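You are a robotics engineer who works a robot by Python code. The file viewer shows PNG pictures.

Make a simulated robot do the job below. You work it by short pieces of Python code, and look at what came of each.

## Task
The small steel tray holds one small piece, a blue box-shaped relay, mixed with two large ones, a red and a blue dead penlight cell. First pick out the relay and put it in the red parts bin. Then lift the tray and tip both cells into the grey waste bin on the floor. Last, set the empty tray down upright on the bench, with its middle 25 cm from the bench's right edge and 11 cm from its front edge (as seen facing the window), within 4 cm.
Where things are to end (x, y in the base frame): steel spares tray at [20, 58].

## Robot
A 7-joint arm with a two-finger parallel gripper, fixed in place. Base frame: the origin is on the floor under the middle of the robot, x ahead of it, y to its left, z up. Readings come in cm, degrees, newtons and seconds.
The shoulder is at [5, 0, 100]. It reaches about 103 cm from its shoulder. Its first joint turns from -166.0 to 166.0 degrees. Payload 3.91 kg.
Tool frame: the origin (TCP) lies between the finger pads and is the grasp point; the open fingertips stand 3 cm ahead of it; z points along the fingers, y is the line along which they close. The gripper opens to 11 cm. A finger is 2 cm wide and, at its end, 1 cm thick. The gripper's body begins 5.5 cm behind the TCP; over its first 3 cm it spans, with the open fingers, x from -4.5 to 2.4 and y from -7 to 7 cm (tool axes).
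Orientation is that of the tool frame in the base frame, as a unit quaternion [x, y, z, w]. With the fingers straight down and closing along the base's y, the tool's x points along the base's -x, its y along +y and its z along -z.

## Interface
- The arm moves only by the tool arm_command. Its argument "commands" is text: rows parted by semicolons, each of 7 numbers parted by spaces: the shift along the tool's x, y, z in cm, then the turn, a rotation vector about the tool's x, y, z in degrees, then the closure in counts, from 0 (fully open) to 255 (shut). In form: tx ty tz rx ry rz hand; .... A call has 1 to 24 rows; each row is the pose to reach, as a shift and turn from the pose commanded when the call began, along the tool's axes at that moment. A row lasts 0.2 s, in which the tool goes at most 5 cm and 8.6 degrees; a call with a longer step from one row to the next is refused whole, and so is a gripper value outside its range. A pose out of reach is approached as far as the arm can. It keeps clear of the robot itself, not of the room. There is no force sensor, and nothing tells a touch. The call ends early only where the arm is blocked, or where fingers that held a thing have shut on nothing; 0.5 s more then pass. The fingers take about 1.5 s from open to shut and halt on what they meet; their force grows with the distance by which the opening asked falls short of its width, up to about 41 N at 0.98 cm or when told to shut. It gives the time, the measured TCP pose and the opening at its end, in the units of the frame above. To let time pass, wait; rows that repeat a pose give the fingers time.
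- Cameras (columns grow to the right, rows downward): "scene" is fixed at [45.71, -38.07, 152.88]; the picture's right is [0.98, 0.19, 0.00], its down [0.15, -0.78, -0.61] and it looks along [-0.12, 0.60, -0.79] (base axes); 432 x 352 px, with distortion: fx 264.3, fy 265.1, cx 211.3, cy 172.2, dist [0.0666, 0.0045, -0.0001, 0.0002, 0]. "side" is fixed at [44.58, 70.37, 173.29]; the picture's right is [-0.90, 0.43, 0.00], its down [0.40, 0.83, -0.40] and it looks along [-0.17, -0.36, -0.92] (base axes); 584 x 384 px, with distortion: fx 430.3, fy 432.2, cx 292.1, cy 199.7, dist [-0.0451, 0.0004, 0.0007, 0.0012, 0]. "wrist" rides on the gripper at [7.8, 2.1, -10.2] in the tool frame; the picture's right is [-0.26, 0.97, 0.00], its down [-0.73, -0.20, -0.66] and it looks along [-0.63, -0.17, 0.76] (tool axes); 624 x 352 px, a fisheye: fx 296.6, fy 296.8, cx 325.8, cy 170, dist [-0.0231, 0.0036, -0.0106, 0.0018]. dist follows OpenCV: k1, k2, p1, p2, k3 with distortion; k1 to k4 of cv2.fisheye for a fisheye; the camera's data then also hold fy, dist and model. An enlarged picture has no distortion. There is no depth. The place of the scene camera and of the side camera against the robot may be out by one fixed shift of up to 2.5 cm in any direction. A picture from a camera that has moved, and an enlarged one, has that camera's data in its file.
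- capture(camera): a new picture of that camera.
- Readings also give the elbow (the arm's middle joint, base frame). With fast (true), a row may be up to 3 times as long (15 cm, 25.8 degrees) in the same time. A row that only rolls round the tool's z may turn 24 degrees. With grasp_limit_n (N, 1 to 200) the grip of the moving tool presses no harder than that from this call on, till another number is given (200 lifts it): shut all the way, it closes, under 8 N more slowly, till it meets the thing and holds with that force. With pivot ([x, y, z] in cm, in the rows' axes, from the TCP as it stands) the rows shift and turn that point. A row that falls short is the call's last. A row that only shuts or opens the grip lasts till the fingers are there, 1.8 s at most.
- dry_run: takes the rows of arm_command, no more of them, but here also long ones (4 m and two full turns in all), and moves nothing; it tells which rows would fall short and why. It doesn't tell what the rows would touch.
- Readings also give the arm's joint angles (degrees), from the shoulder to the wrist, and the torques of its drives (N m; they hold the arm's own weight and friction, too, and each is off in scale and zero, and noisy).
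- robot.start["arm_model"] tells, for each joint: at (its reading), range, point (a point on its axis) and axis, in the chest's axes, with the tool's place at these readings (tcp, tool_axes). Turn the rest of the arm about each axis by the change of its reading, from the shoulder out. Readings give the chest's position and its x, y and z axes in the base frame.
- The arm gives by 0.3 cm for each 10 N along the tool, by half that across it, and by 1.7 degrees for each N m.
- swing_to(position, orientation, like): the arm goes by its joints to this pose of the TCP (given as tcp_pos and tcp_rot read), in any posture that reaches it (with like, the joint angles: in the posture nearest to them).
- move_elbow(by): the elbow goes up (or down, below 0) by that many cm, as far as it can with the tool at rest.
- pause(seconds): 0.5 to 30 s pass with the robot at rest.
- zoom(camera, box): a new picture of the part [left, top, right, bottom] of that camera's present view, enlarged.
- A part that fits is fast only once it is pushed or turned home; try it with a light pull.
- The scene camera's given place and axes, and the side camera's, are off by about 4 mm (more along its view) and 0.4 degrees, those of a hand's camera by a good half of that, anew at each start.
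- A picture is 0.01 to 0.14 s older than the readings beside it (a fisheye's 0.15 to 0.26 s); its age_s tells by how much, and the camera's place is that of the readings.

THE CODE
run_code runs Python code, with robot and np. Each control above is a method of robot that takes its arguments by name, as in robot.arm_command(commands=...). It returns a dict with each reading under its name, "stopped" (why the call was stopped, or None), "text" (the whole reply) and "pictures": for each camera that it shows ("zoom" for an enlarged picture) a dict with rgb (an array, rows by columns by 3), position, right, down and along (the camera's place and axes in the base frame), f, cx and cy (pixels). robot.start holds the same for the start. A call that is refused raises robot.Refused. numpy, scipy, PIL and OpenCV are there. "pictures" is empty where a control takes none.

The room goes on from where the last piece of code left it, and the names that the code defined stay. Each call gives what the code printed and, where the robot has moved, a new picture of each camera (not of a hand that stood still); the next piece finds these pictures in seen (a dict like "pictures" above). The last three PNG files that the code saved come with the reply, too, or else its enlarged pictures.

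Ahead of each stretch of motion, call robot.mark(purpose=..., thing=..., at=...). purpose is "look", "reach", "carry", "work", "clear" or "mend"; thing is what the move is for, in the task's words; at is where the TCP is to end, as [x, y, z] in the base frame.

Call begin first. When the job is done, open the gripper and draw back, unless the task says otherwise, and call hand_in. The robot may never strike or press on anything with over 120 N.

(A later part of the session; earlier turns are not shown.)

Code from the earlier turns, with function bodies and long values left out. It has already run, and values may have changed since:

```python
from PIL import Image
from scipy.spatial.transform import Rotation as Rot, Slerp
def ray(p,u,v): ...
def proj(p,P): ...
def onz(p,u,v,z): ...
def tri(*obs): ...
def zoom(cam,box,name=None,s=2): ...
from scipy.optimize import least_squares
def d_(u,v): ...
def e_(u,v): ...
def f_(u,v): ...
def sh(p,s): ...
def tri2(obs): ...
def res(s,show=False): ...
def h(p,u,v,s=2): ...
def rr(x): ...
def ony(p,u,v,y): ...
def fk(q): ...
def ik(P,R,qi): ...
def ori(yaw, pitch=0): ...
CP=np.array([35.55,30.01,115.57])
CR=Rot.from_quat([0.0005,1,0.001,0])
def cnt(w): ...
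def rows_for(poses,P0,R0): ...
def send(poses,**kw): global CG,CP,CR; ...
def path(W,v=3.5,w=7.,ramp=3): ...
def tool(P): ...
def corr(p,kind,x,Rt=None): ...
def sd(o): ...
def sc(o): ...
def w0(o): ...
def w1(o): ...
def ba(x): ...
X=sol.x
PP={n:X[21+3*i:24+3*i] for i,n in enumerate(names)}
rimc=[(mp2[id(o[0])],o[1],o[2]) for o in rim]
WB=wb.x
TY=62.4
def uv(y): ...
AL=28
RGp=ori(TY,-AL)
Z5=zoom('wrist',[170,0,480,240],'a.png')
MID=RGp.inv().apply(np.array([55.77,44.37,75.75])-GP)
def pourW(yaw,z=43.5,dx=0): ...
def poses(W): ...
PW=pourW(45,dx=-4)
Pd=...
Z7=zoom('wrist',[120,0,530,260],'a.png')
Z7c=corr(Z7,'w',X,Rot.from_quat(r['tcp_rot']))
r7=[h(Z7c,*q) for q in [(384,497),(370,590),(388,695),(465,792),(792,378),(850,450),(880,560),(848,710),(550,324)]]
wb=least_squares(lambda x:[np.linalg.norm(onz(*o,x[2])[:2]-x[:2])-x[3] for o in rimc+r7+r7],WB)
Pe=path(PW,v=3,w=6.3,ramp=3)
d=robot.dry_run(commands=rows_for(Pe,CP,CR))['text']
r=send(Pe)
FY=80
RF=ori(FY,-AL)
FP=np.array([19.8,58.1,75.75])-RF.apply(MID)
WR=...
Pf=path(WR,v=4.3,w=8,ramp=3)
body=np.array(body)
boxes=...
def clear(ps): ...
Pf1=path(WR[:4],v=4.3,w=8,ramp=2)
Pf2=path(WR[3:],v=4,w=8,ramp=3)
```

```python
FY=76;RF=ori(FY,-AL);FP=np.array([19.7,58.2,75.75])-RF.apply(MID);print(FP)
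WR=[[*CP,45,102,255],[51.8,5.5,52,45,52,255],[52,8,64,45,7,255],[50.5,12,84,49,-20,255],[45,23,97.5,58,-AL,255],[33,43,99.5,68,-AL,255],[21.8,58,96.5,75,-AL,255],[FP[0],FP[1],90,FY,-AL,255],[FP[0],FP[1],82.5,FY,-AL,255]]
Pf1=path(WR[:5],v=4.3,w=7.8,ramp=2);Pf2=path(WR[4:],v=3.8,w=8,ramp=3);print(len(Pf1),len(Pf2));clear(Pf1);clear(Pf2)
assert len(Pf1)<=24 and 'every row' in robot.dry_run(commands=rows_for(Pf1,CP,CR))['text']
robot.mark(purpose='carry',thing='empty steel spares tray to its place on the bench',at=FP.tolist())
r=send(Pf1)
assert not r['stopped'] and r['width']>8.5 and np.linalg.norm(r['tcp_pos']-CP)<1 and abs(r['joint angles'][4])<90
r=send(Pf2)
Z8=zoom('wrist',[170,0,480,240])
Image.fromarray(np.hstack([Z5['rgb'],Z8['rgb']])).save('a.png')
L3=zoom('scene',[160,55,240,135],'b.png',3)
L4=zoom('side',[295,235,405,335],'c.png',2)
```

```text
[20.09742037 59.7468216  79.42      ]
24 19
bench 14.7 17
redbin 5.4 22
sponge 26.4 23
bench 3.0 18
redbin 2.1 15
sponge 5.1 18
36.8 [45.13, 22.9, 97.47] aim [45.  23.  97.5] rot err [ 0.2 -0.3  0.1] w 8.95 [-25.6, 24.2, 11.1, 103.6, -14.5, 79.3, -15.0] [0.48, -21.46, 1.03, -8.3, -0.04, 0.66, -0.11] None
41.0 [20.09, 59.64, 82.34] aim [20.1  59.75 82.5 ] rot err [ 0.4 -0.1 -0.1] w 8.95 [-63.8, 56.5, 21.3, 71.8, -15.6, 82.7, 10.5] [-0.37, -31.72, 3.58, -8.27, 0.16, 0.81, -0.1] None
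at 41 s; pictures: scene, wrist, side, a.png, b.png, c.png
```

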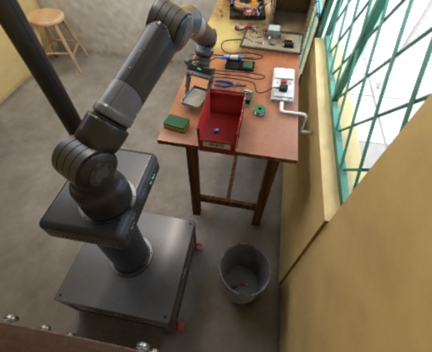

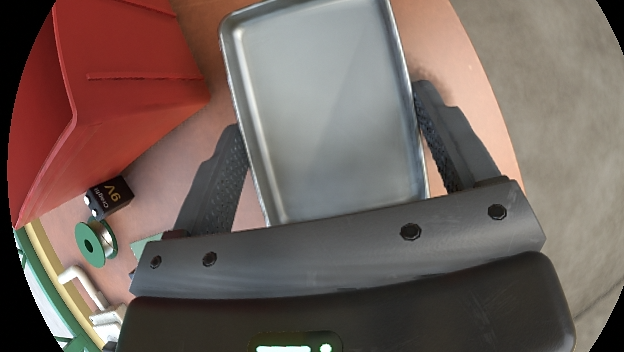

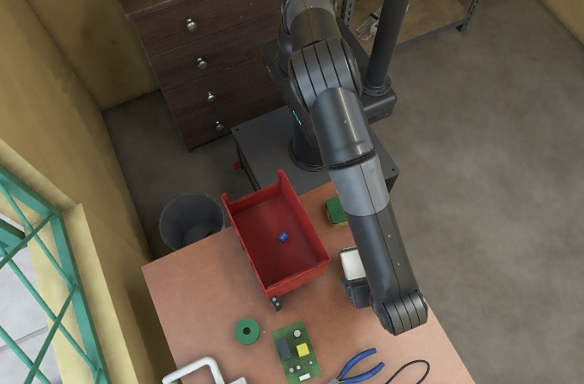

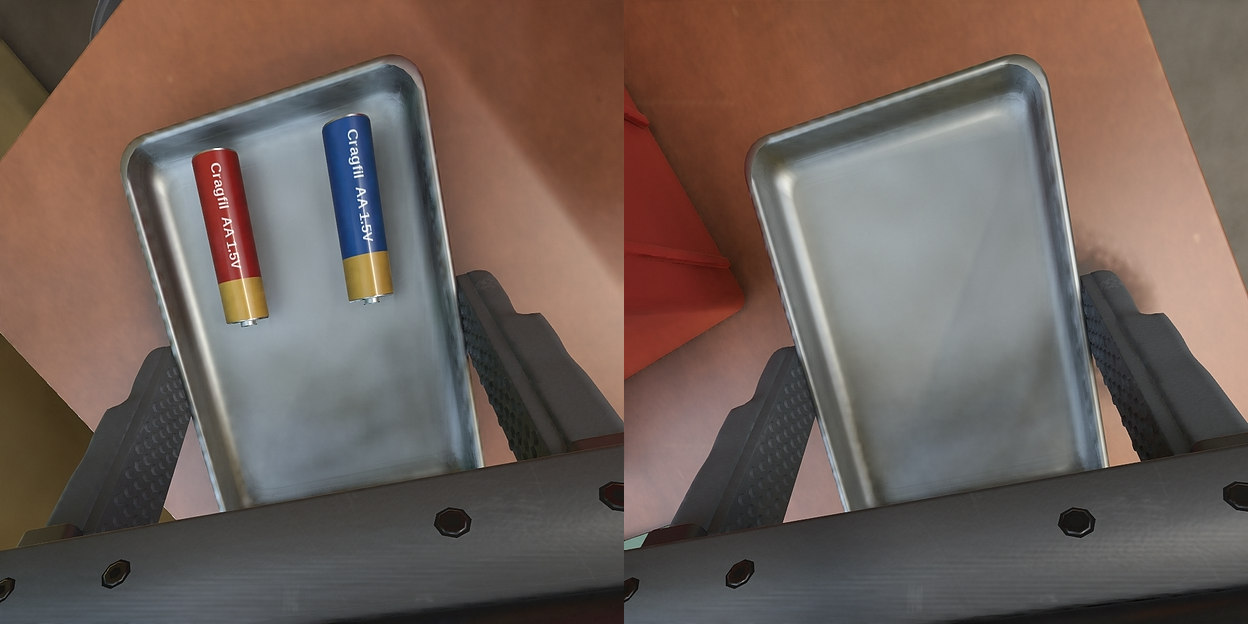

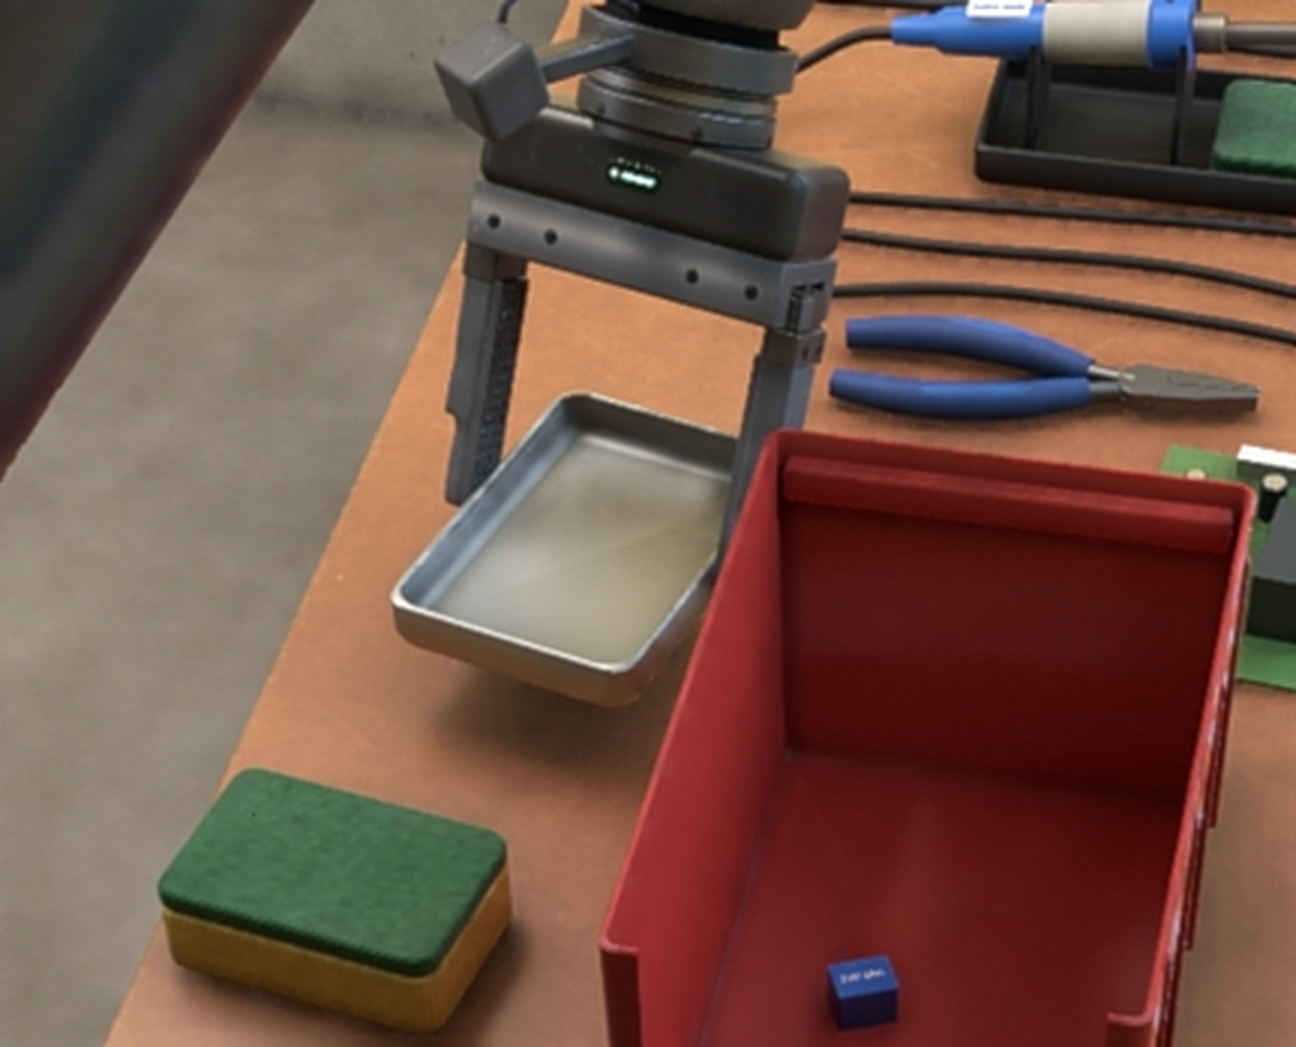

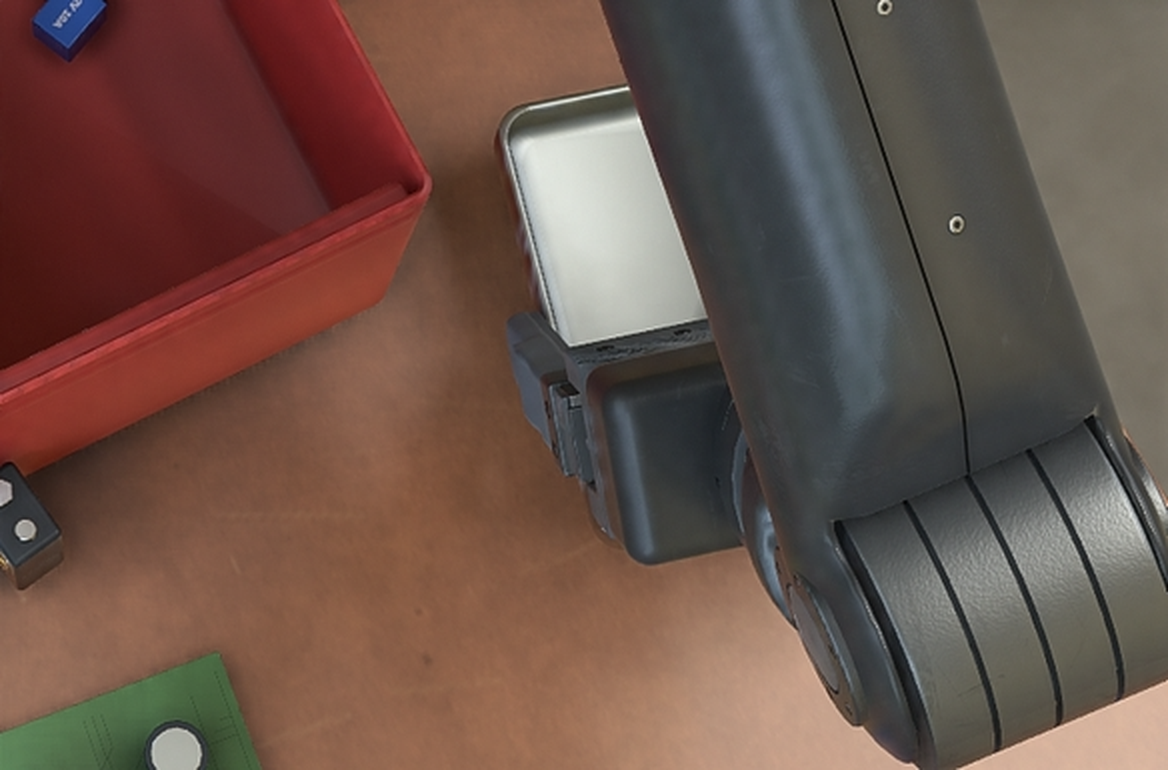

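```python
robot.mark(purpose='carry',thing='empty steel spares tray to its place on the bench',at=FP.tolist())
r=send(path([[*CP,FY,-AL,255],[FP[0],FP[1],79.42,FY,-AL,255]],v=1.0,ramp=2))
assert not r['stopped'] and abs(r['tcp_pos'][2]-79.42)<0.25
robot.mark(purpose='clear',thing='steel spares tray',at=[20.8,62.5,98])
r=send([(CP,CR,0)])
assert r['width']>10.5
r=send(path([[*CP,FY,-AL,0],[20.4,61,85,FY,-AL,0],[20.8,62.5,98,FY,-AL,0]],v=3.2,ramp=3))
L5=zoom('side',[315,235,405,325],'a.png',2)
L6=zoom('scene',[150,45,320,180],'b.png',3)
L7=zoom('scene',[210,238,280,310],'c.png',2)
```

```text
42.5 [20.14, 59.67, 79.4] aim [20.1  59.75 79.42] rot err [ 0.1 -0.  -0.1] w 8.95 [-64.1, 59.0, 20.8, 71.4, -16.1, 80.8, 10.5] [-0.24, -30.72, 2.89, -7.63, -0.08, -0.09, -0.04] None
43.4 [20.07, 59.79, 79.37] aim [20.1  59.75 79.42] rot err [ 0.1  0.1 -0.1] w 11.0 [-64.1, 59.2, 20.8, 71.4, -16.1, 80.7, 10.5] [0.28, -31.84, 3.37, -7.66, 0.17, 0.65, -0.05] None
45.7 [20.79, 62.57, 97.9] aim [20.8 62.5 98. ] rot err [ 0.2  0.1 -0.2] w 11.0 [-65.4, 51.5, 22.1, 57.3, -13.6, 101.8, 8.6] [0.35, -31.23, 3.0, -8.98, 0.17, 0.63, -0.04] None
at 46 s; pictures: scene, wrist, side, a.png, b.png, c.png
```

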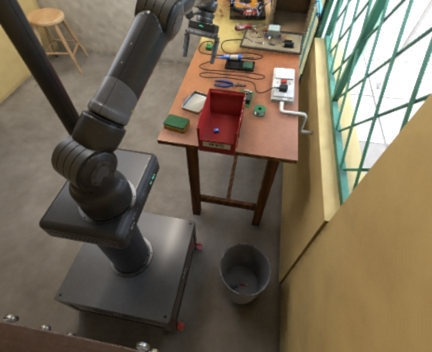

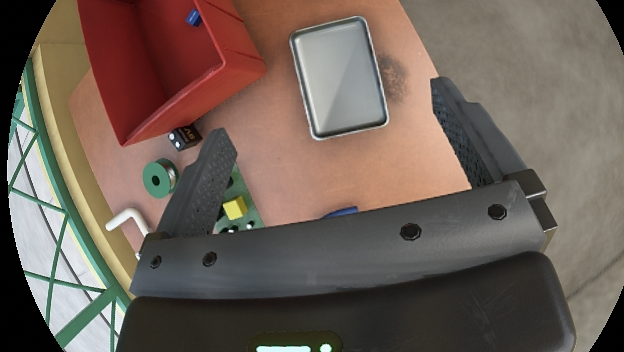

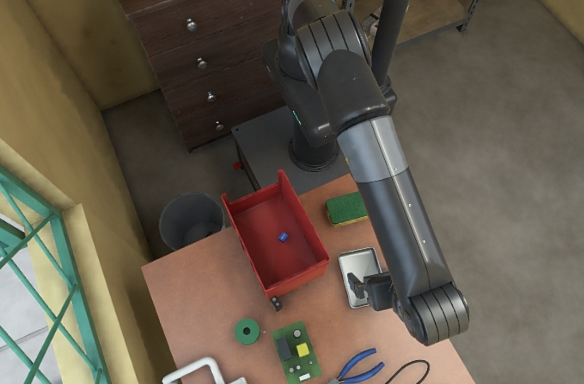

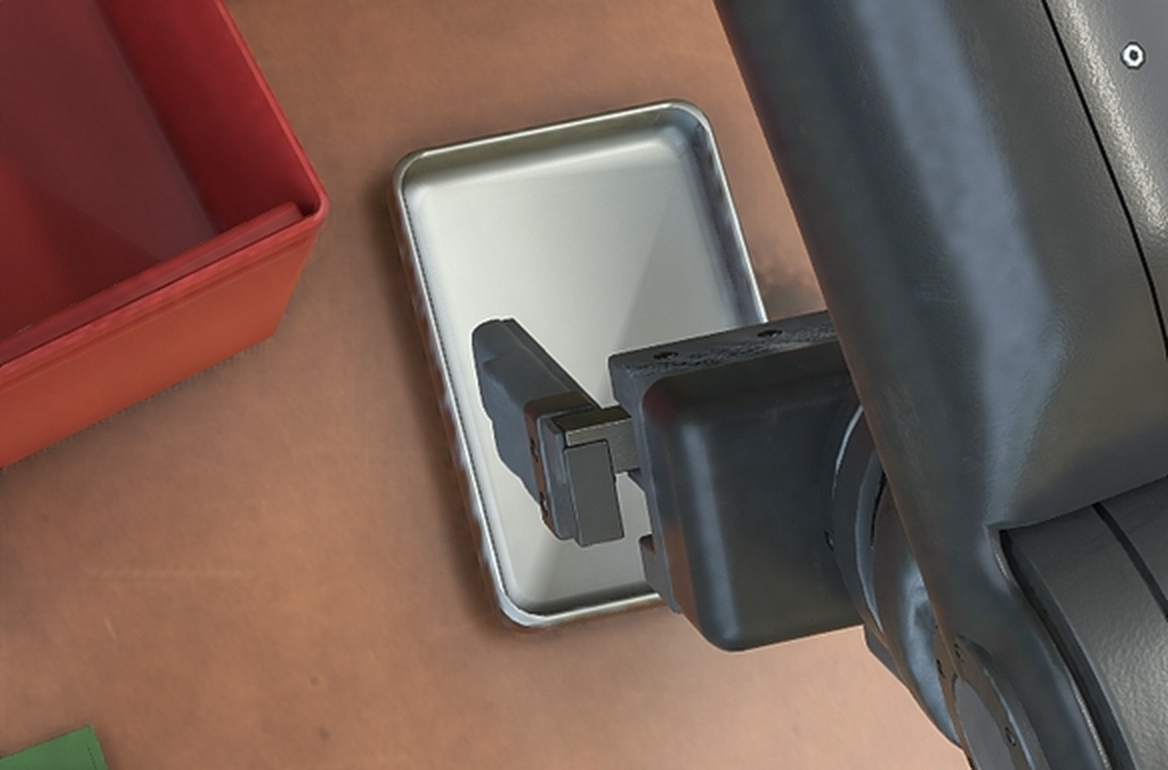

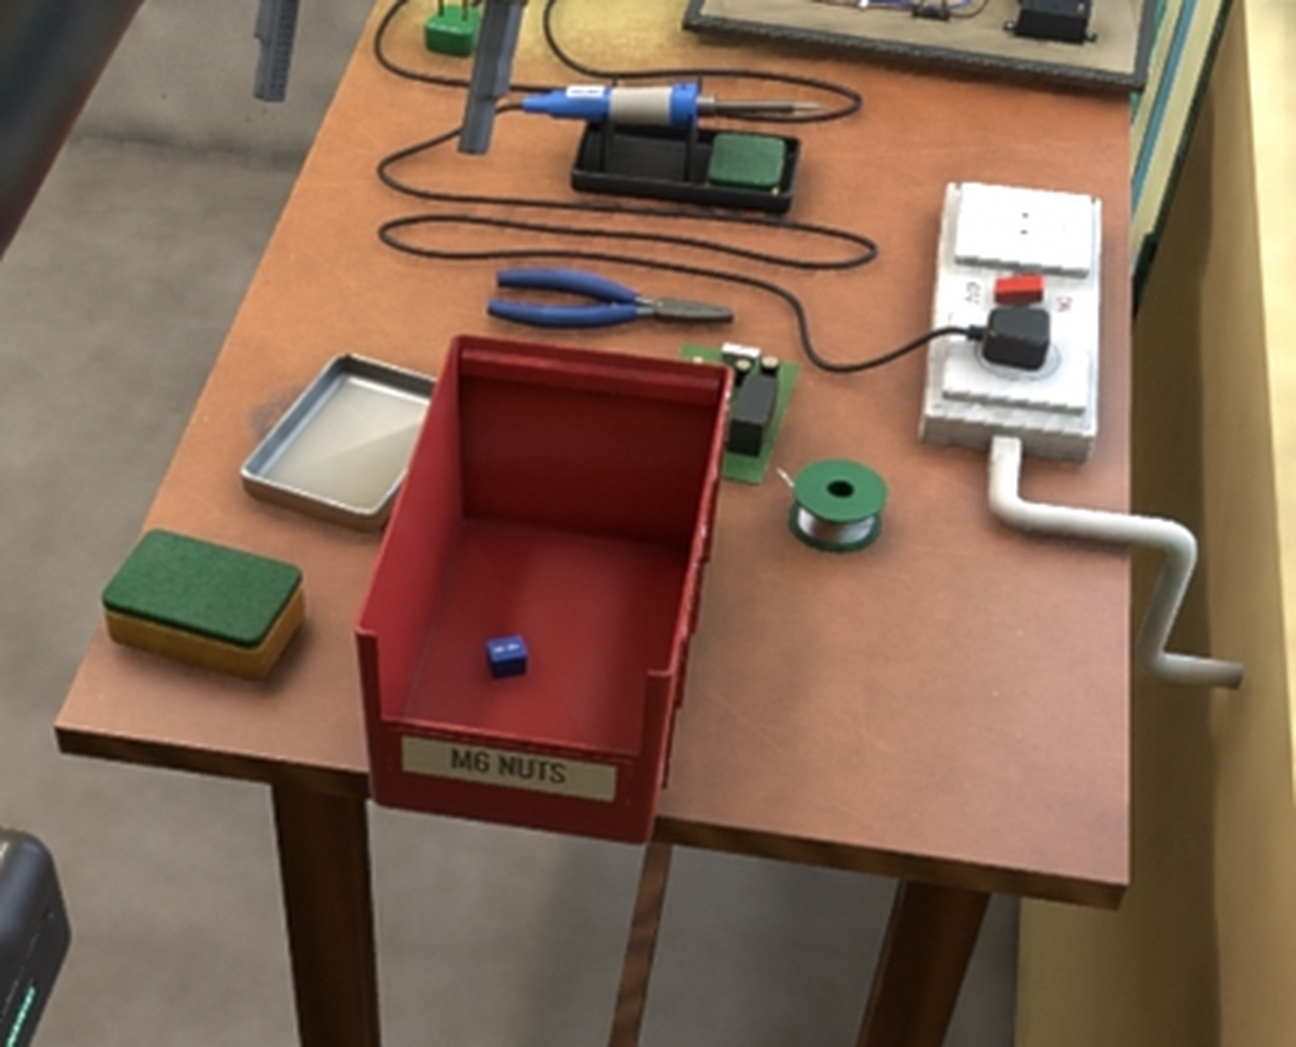

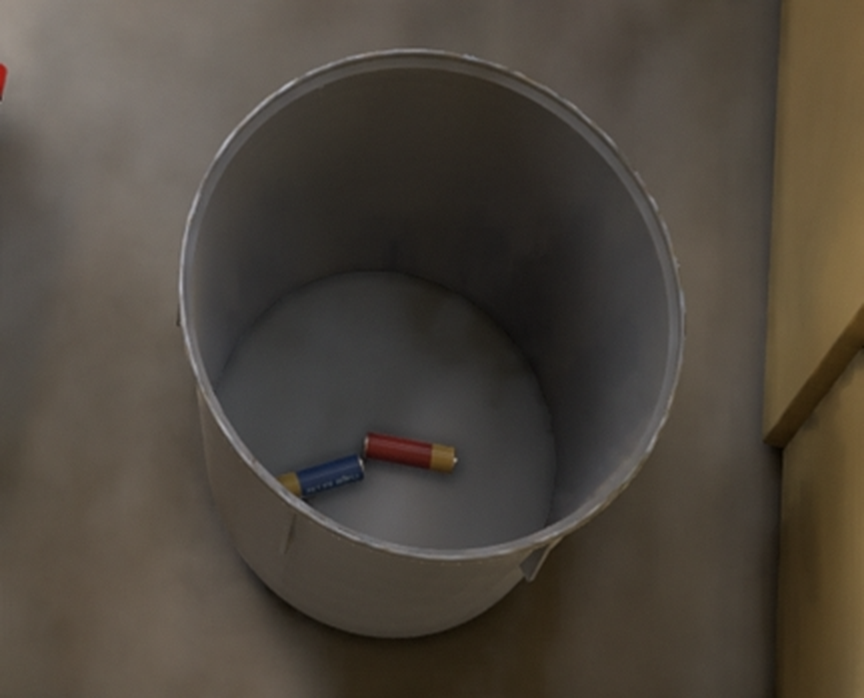

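```python
L5c=corr(L5,'side',X)
c=(onz(*h(L5c,696,108),77.4)+onz(*h(L5c,510,618),77.4))/2
wc=corr(seen['wrist'],'w',X,Rot.from_quat(r['tcp_rot']))
c2=np.mean([onz(wc,*q,77.4) for q in [(292,35),(363,18),(388,122),(315,138)]],0)
print(c.round(1),c2.round(1),'from front/right edge',(c-PP['corner2'])[:2].round(1))
```

```text
[19.6 58.  77.4] [19.8 57.9 77.4] from front/right edge [10.6 25.2]
at 46 s; pictures: none, as the robot has not moved
```

Request:
hand_in()

```text
Handed in.
```

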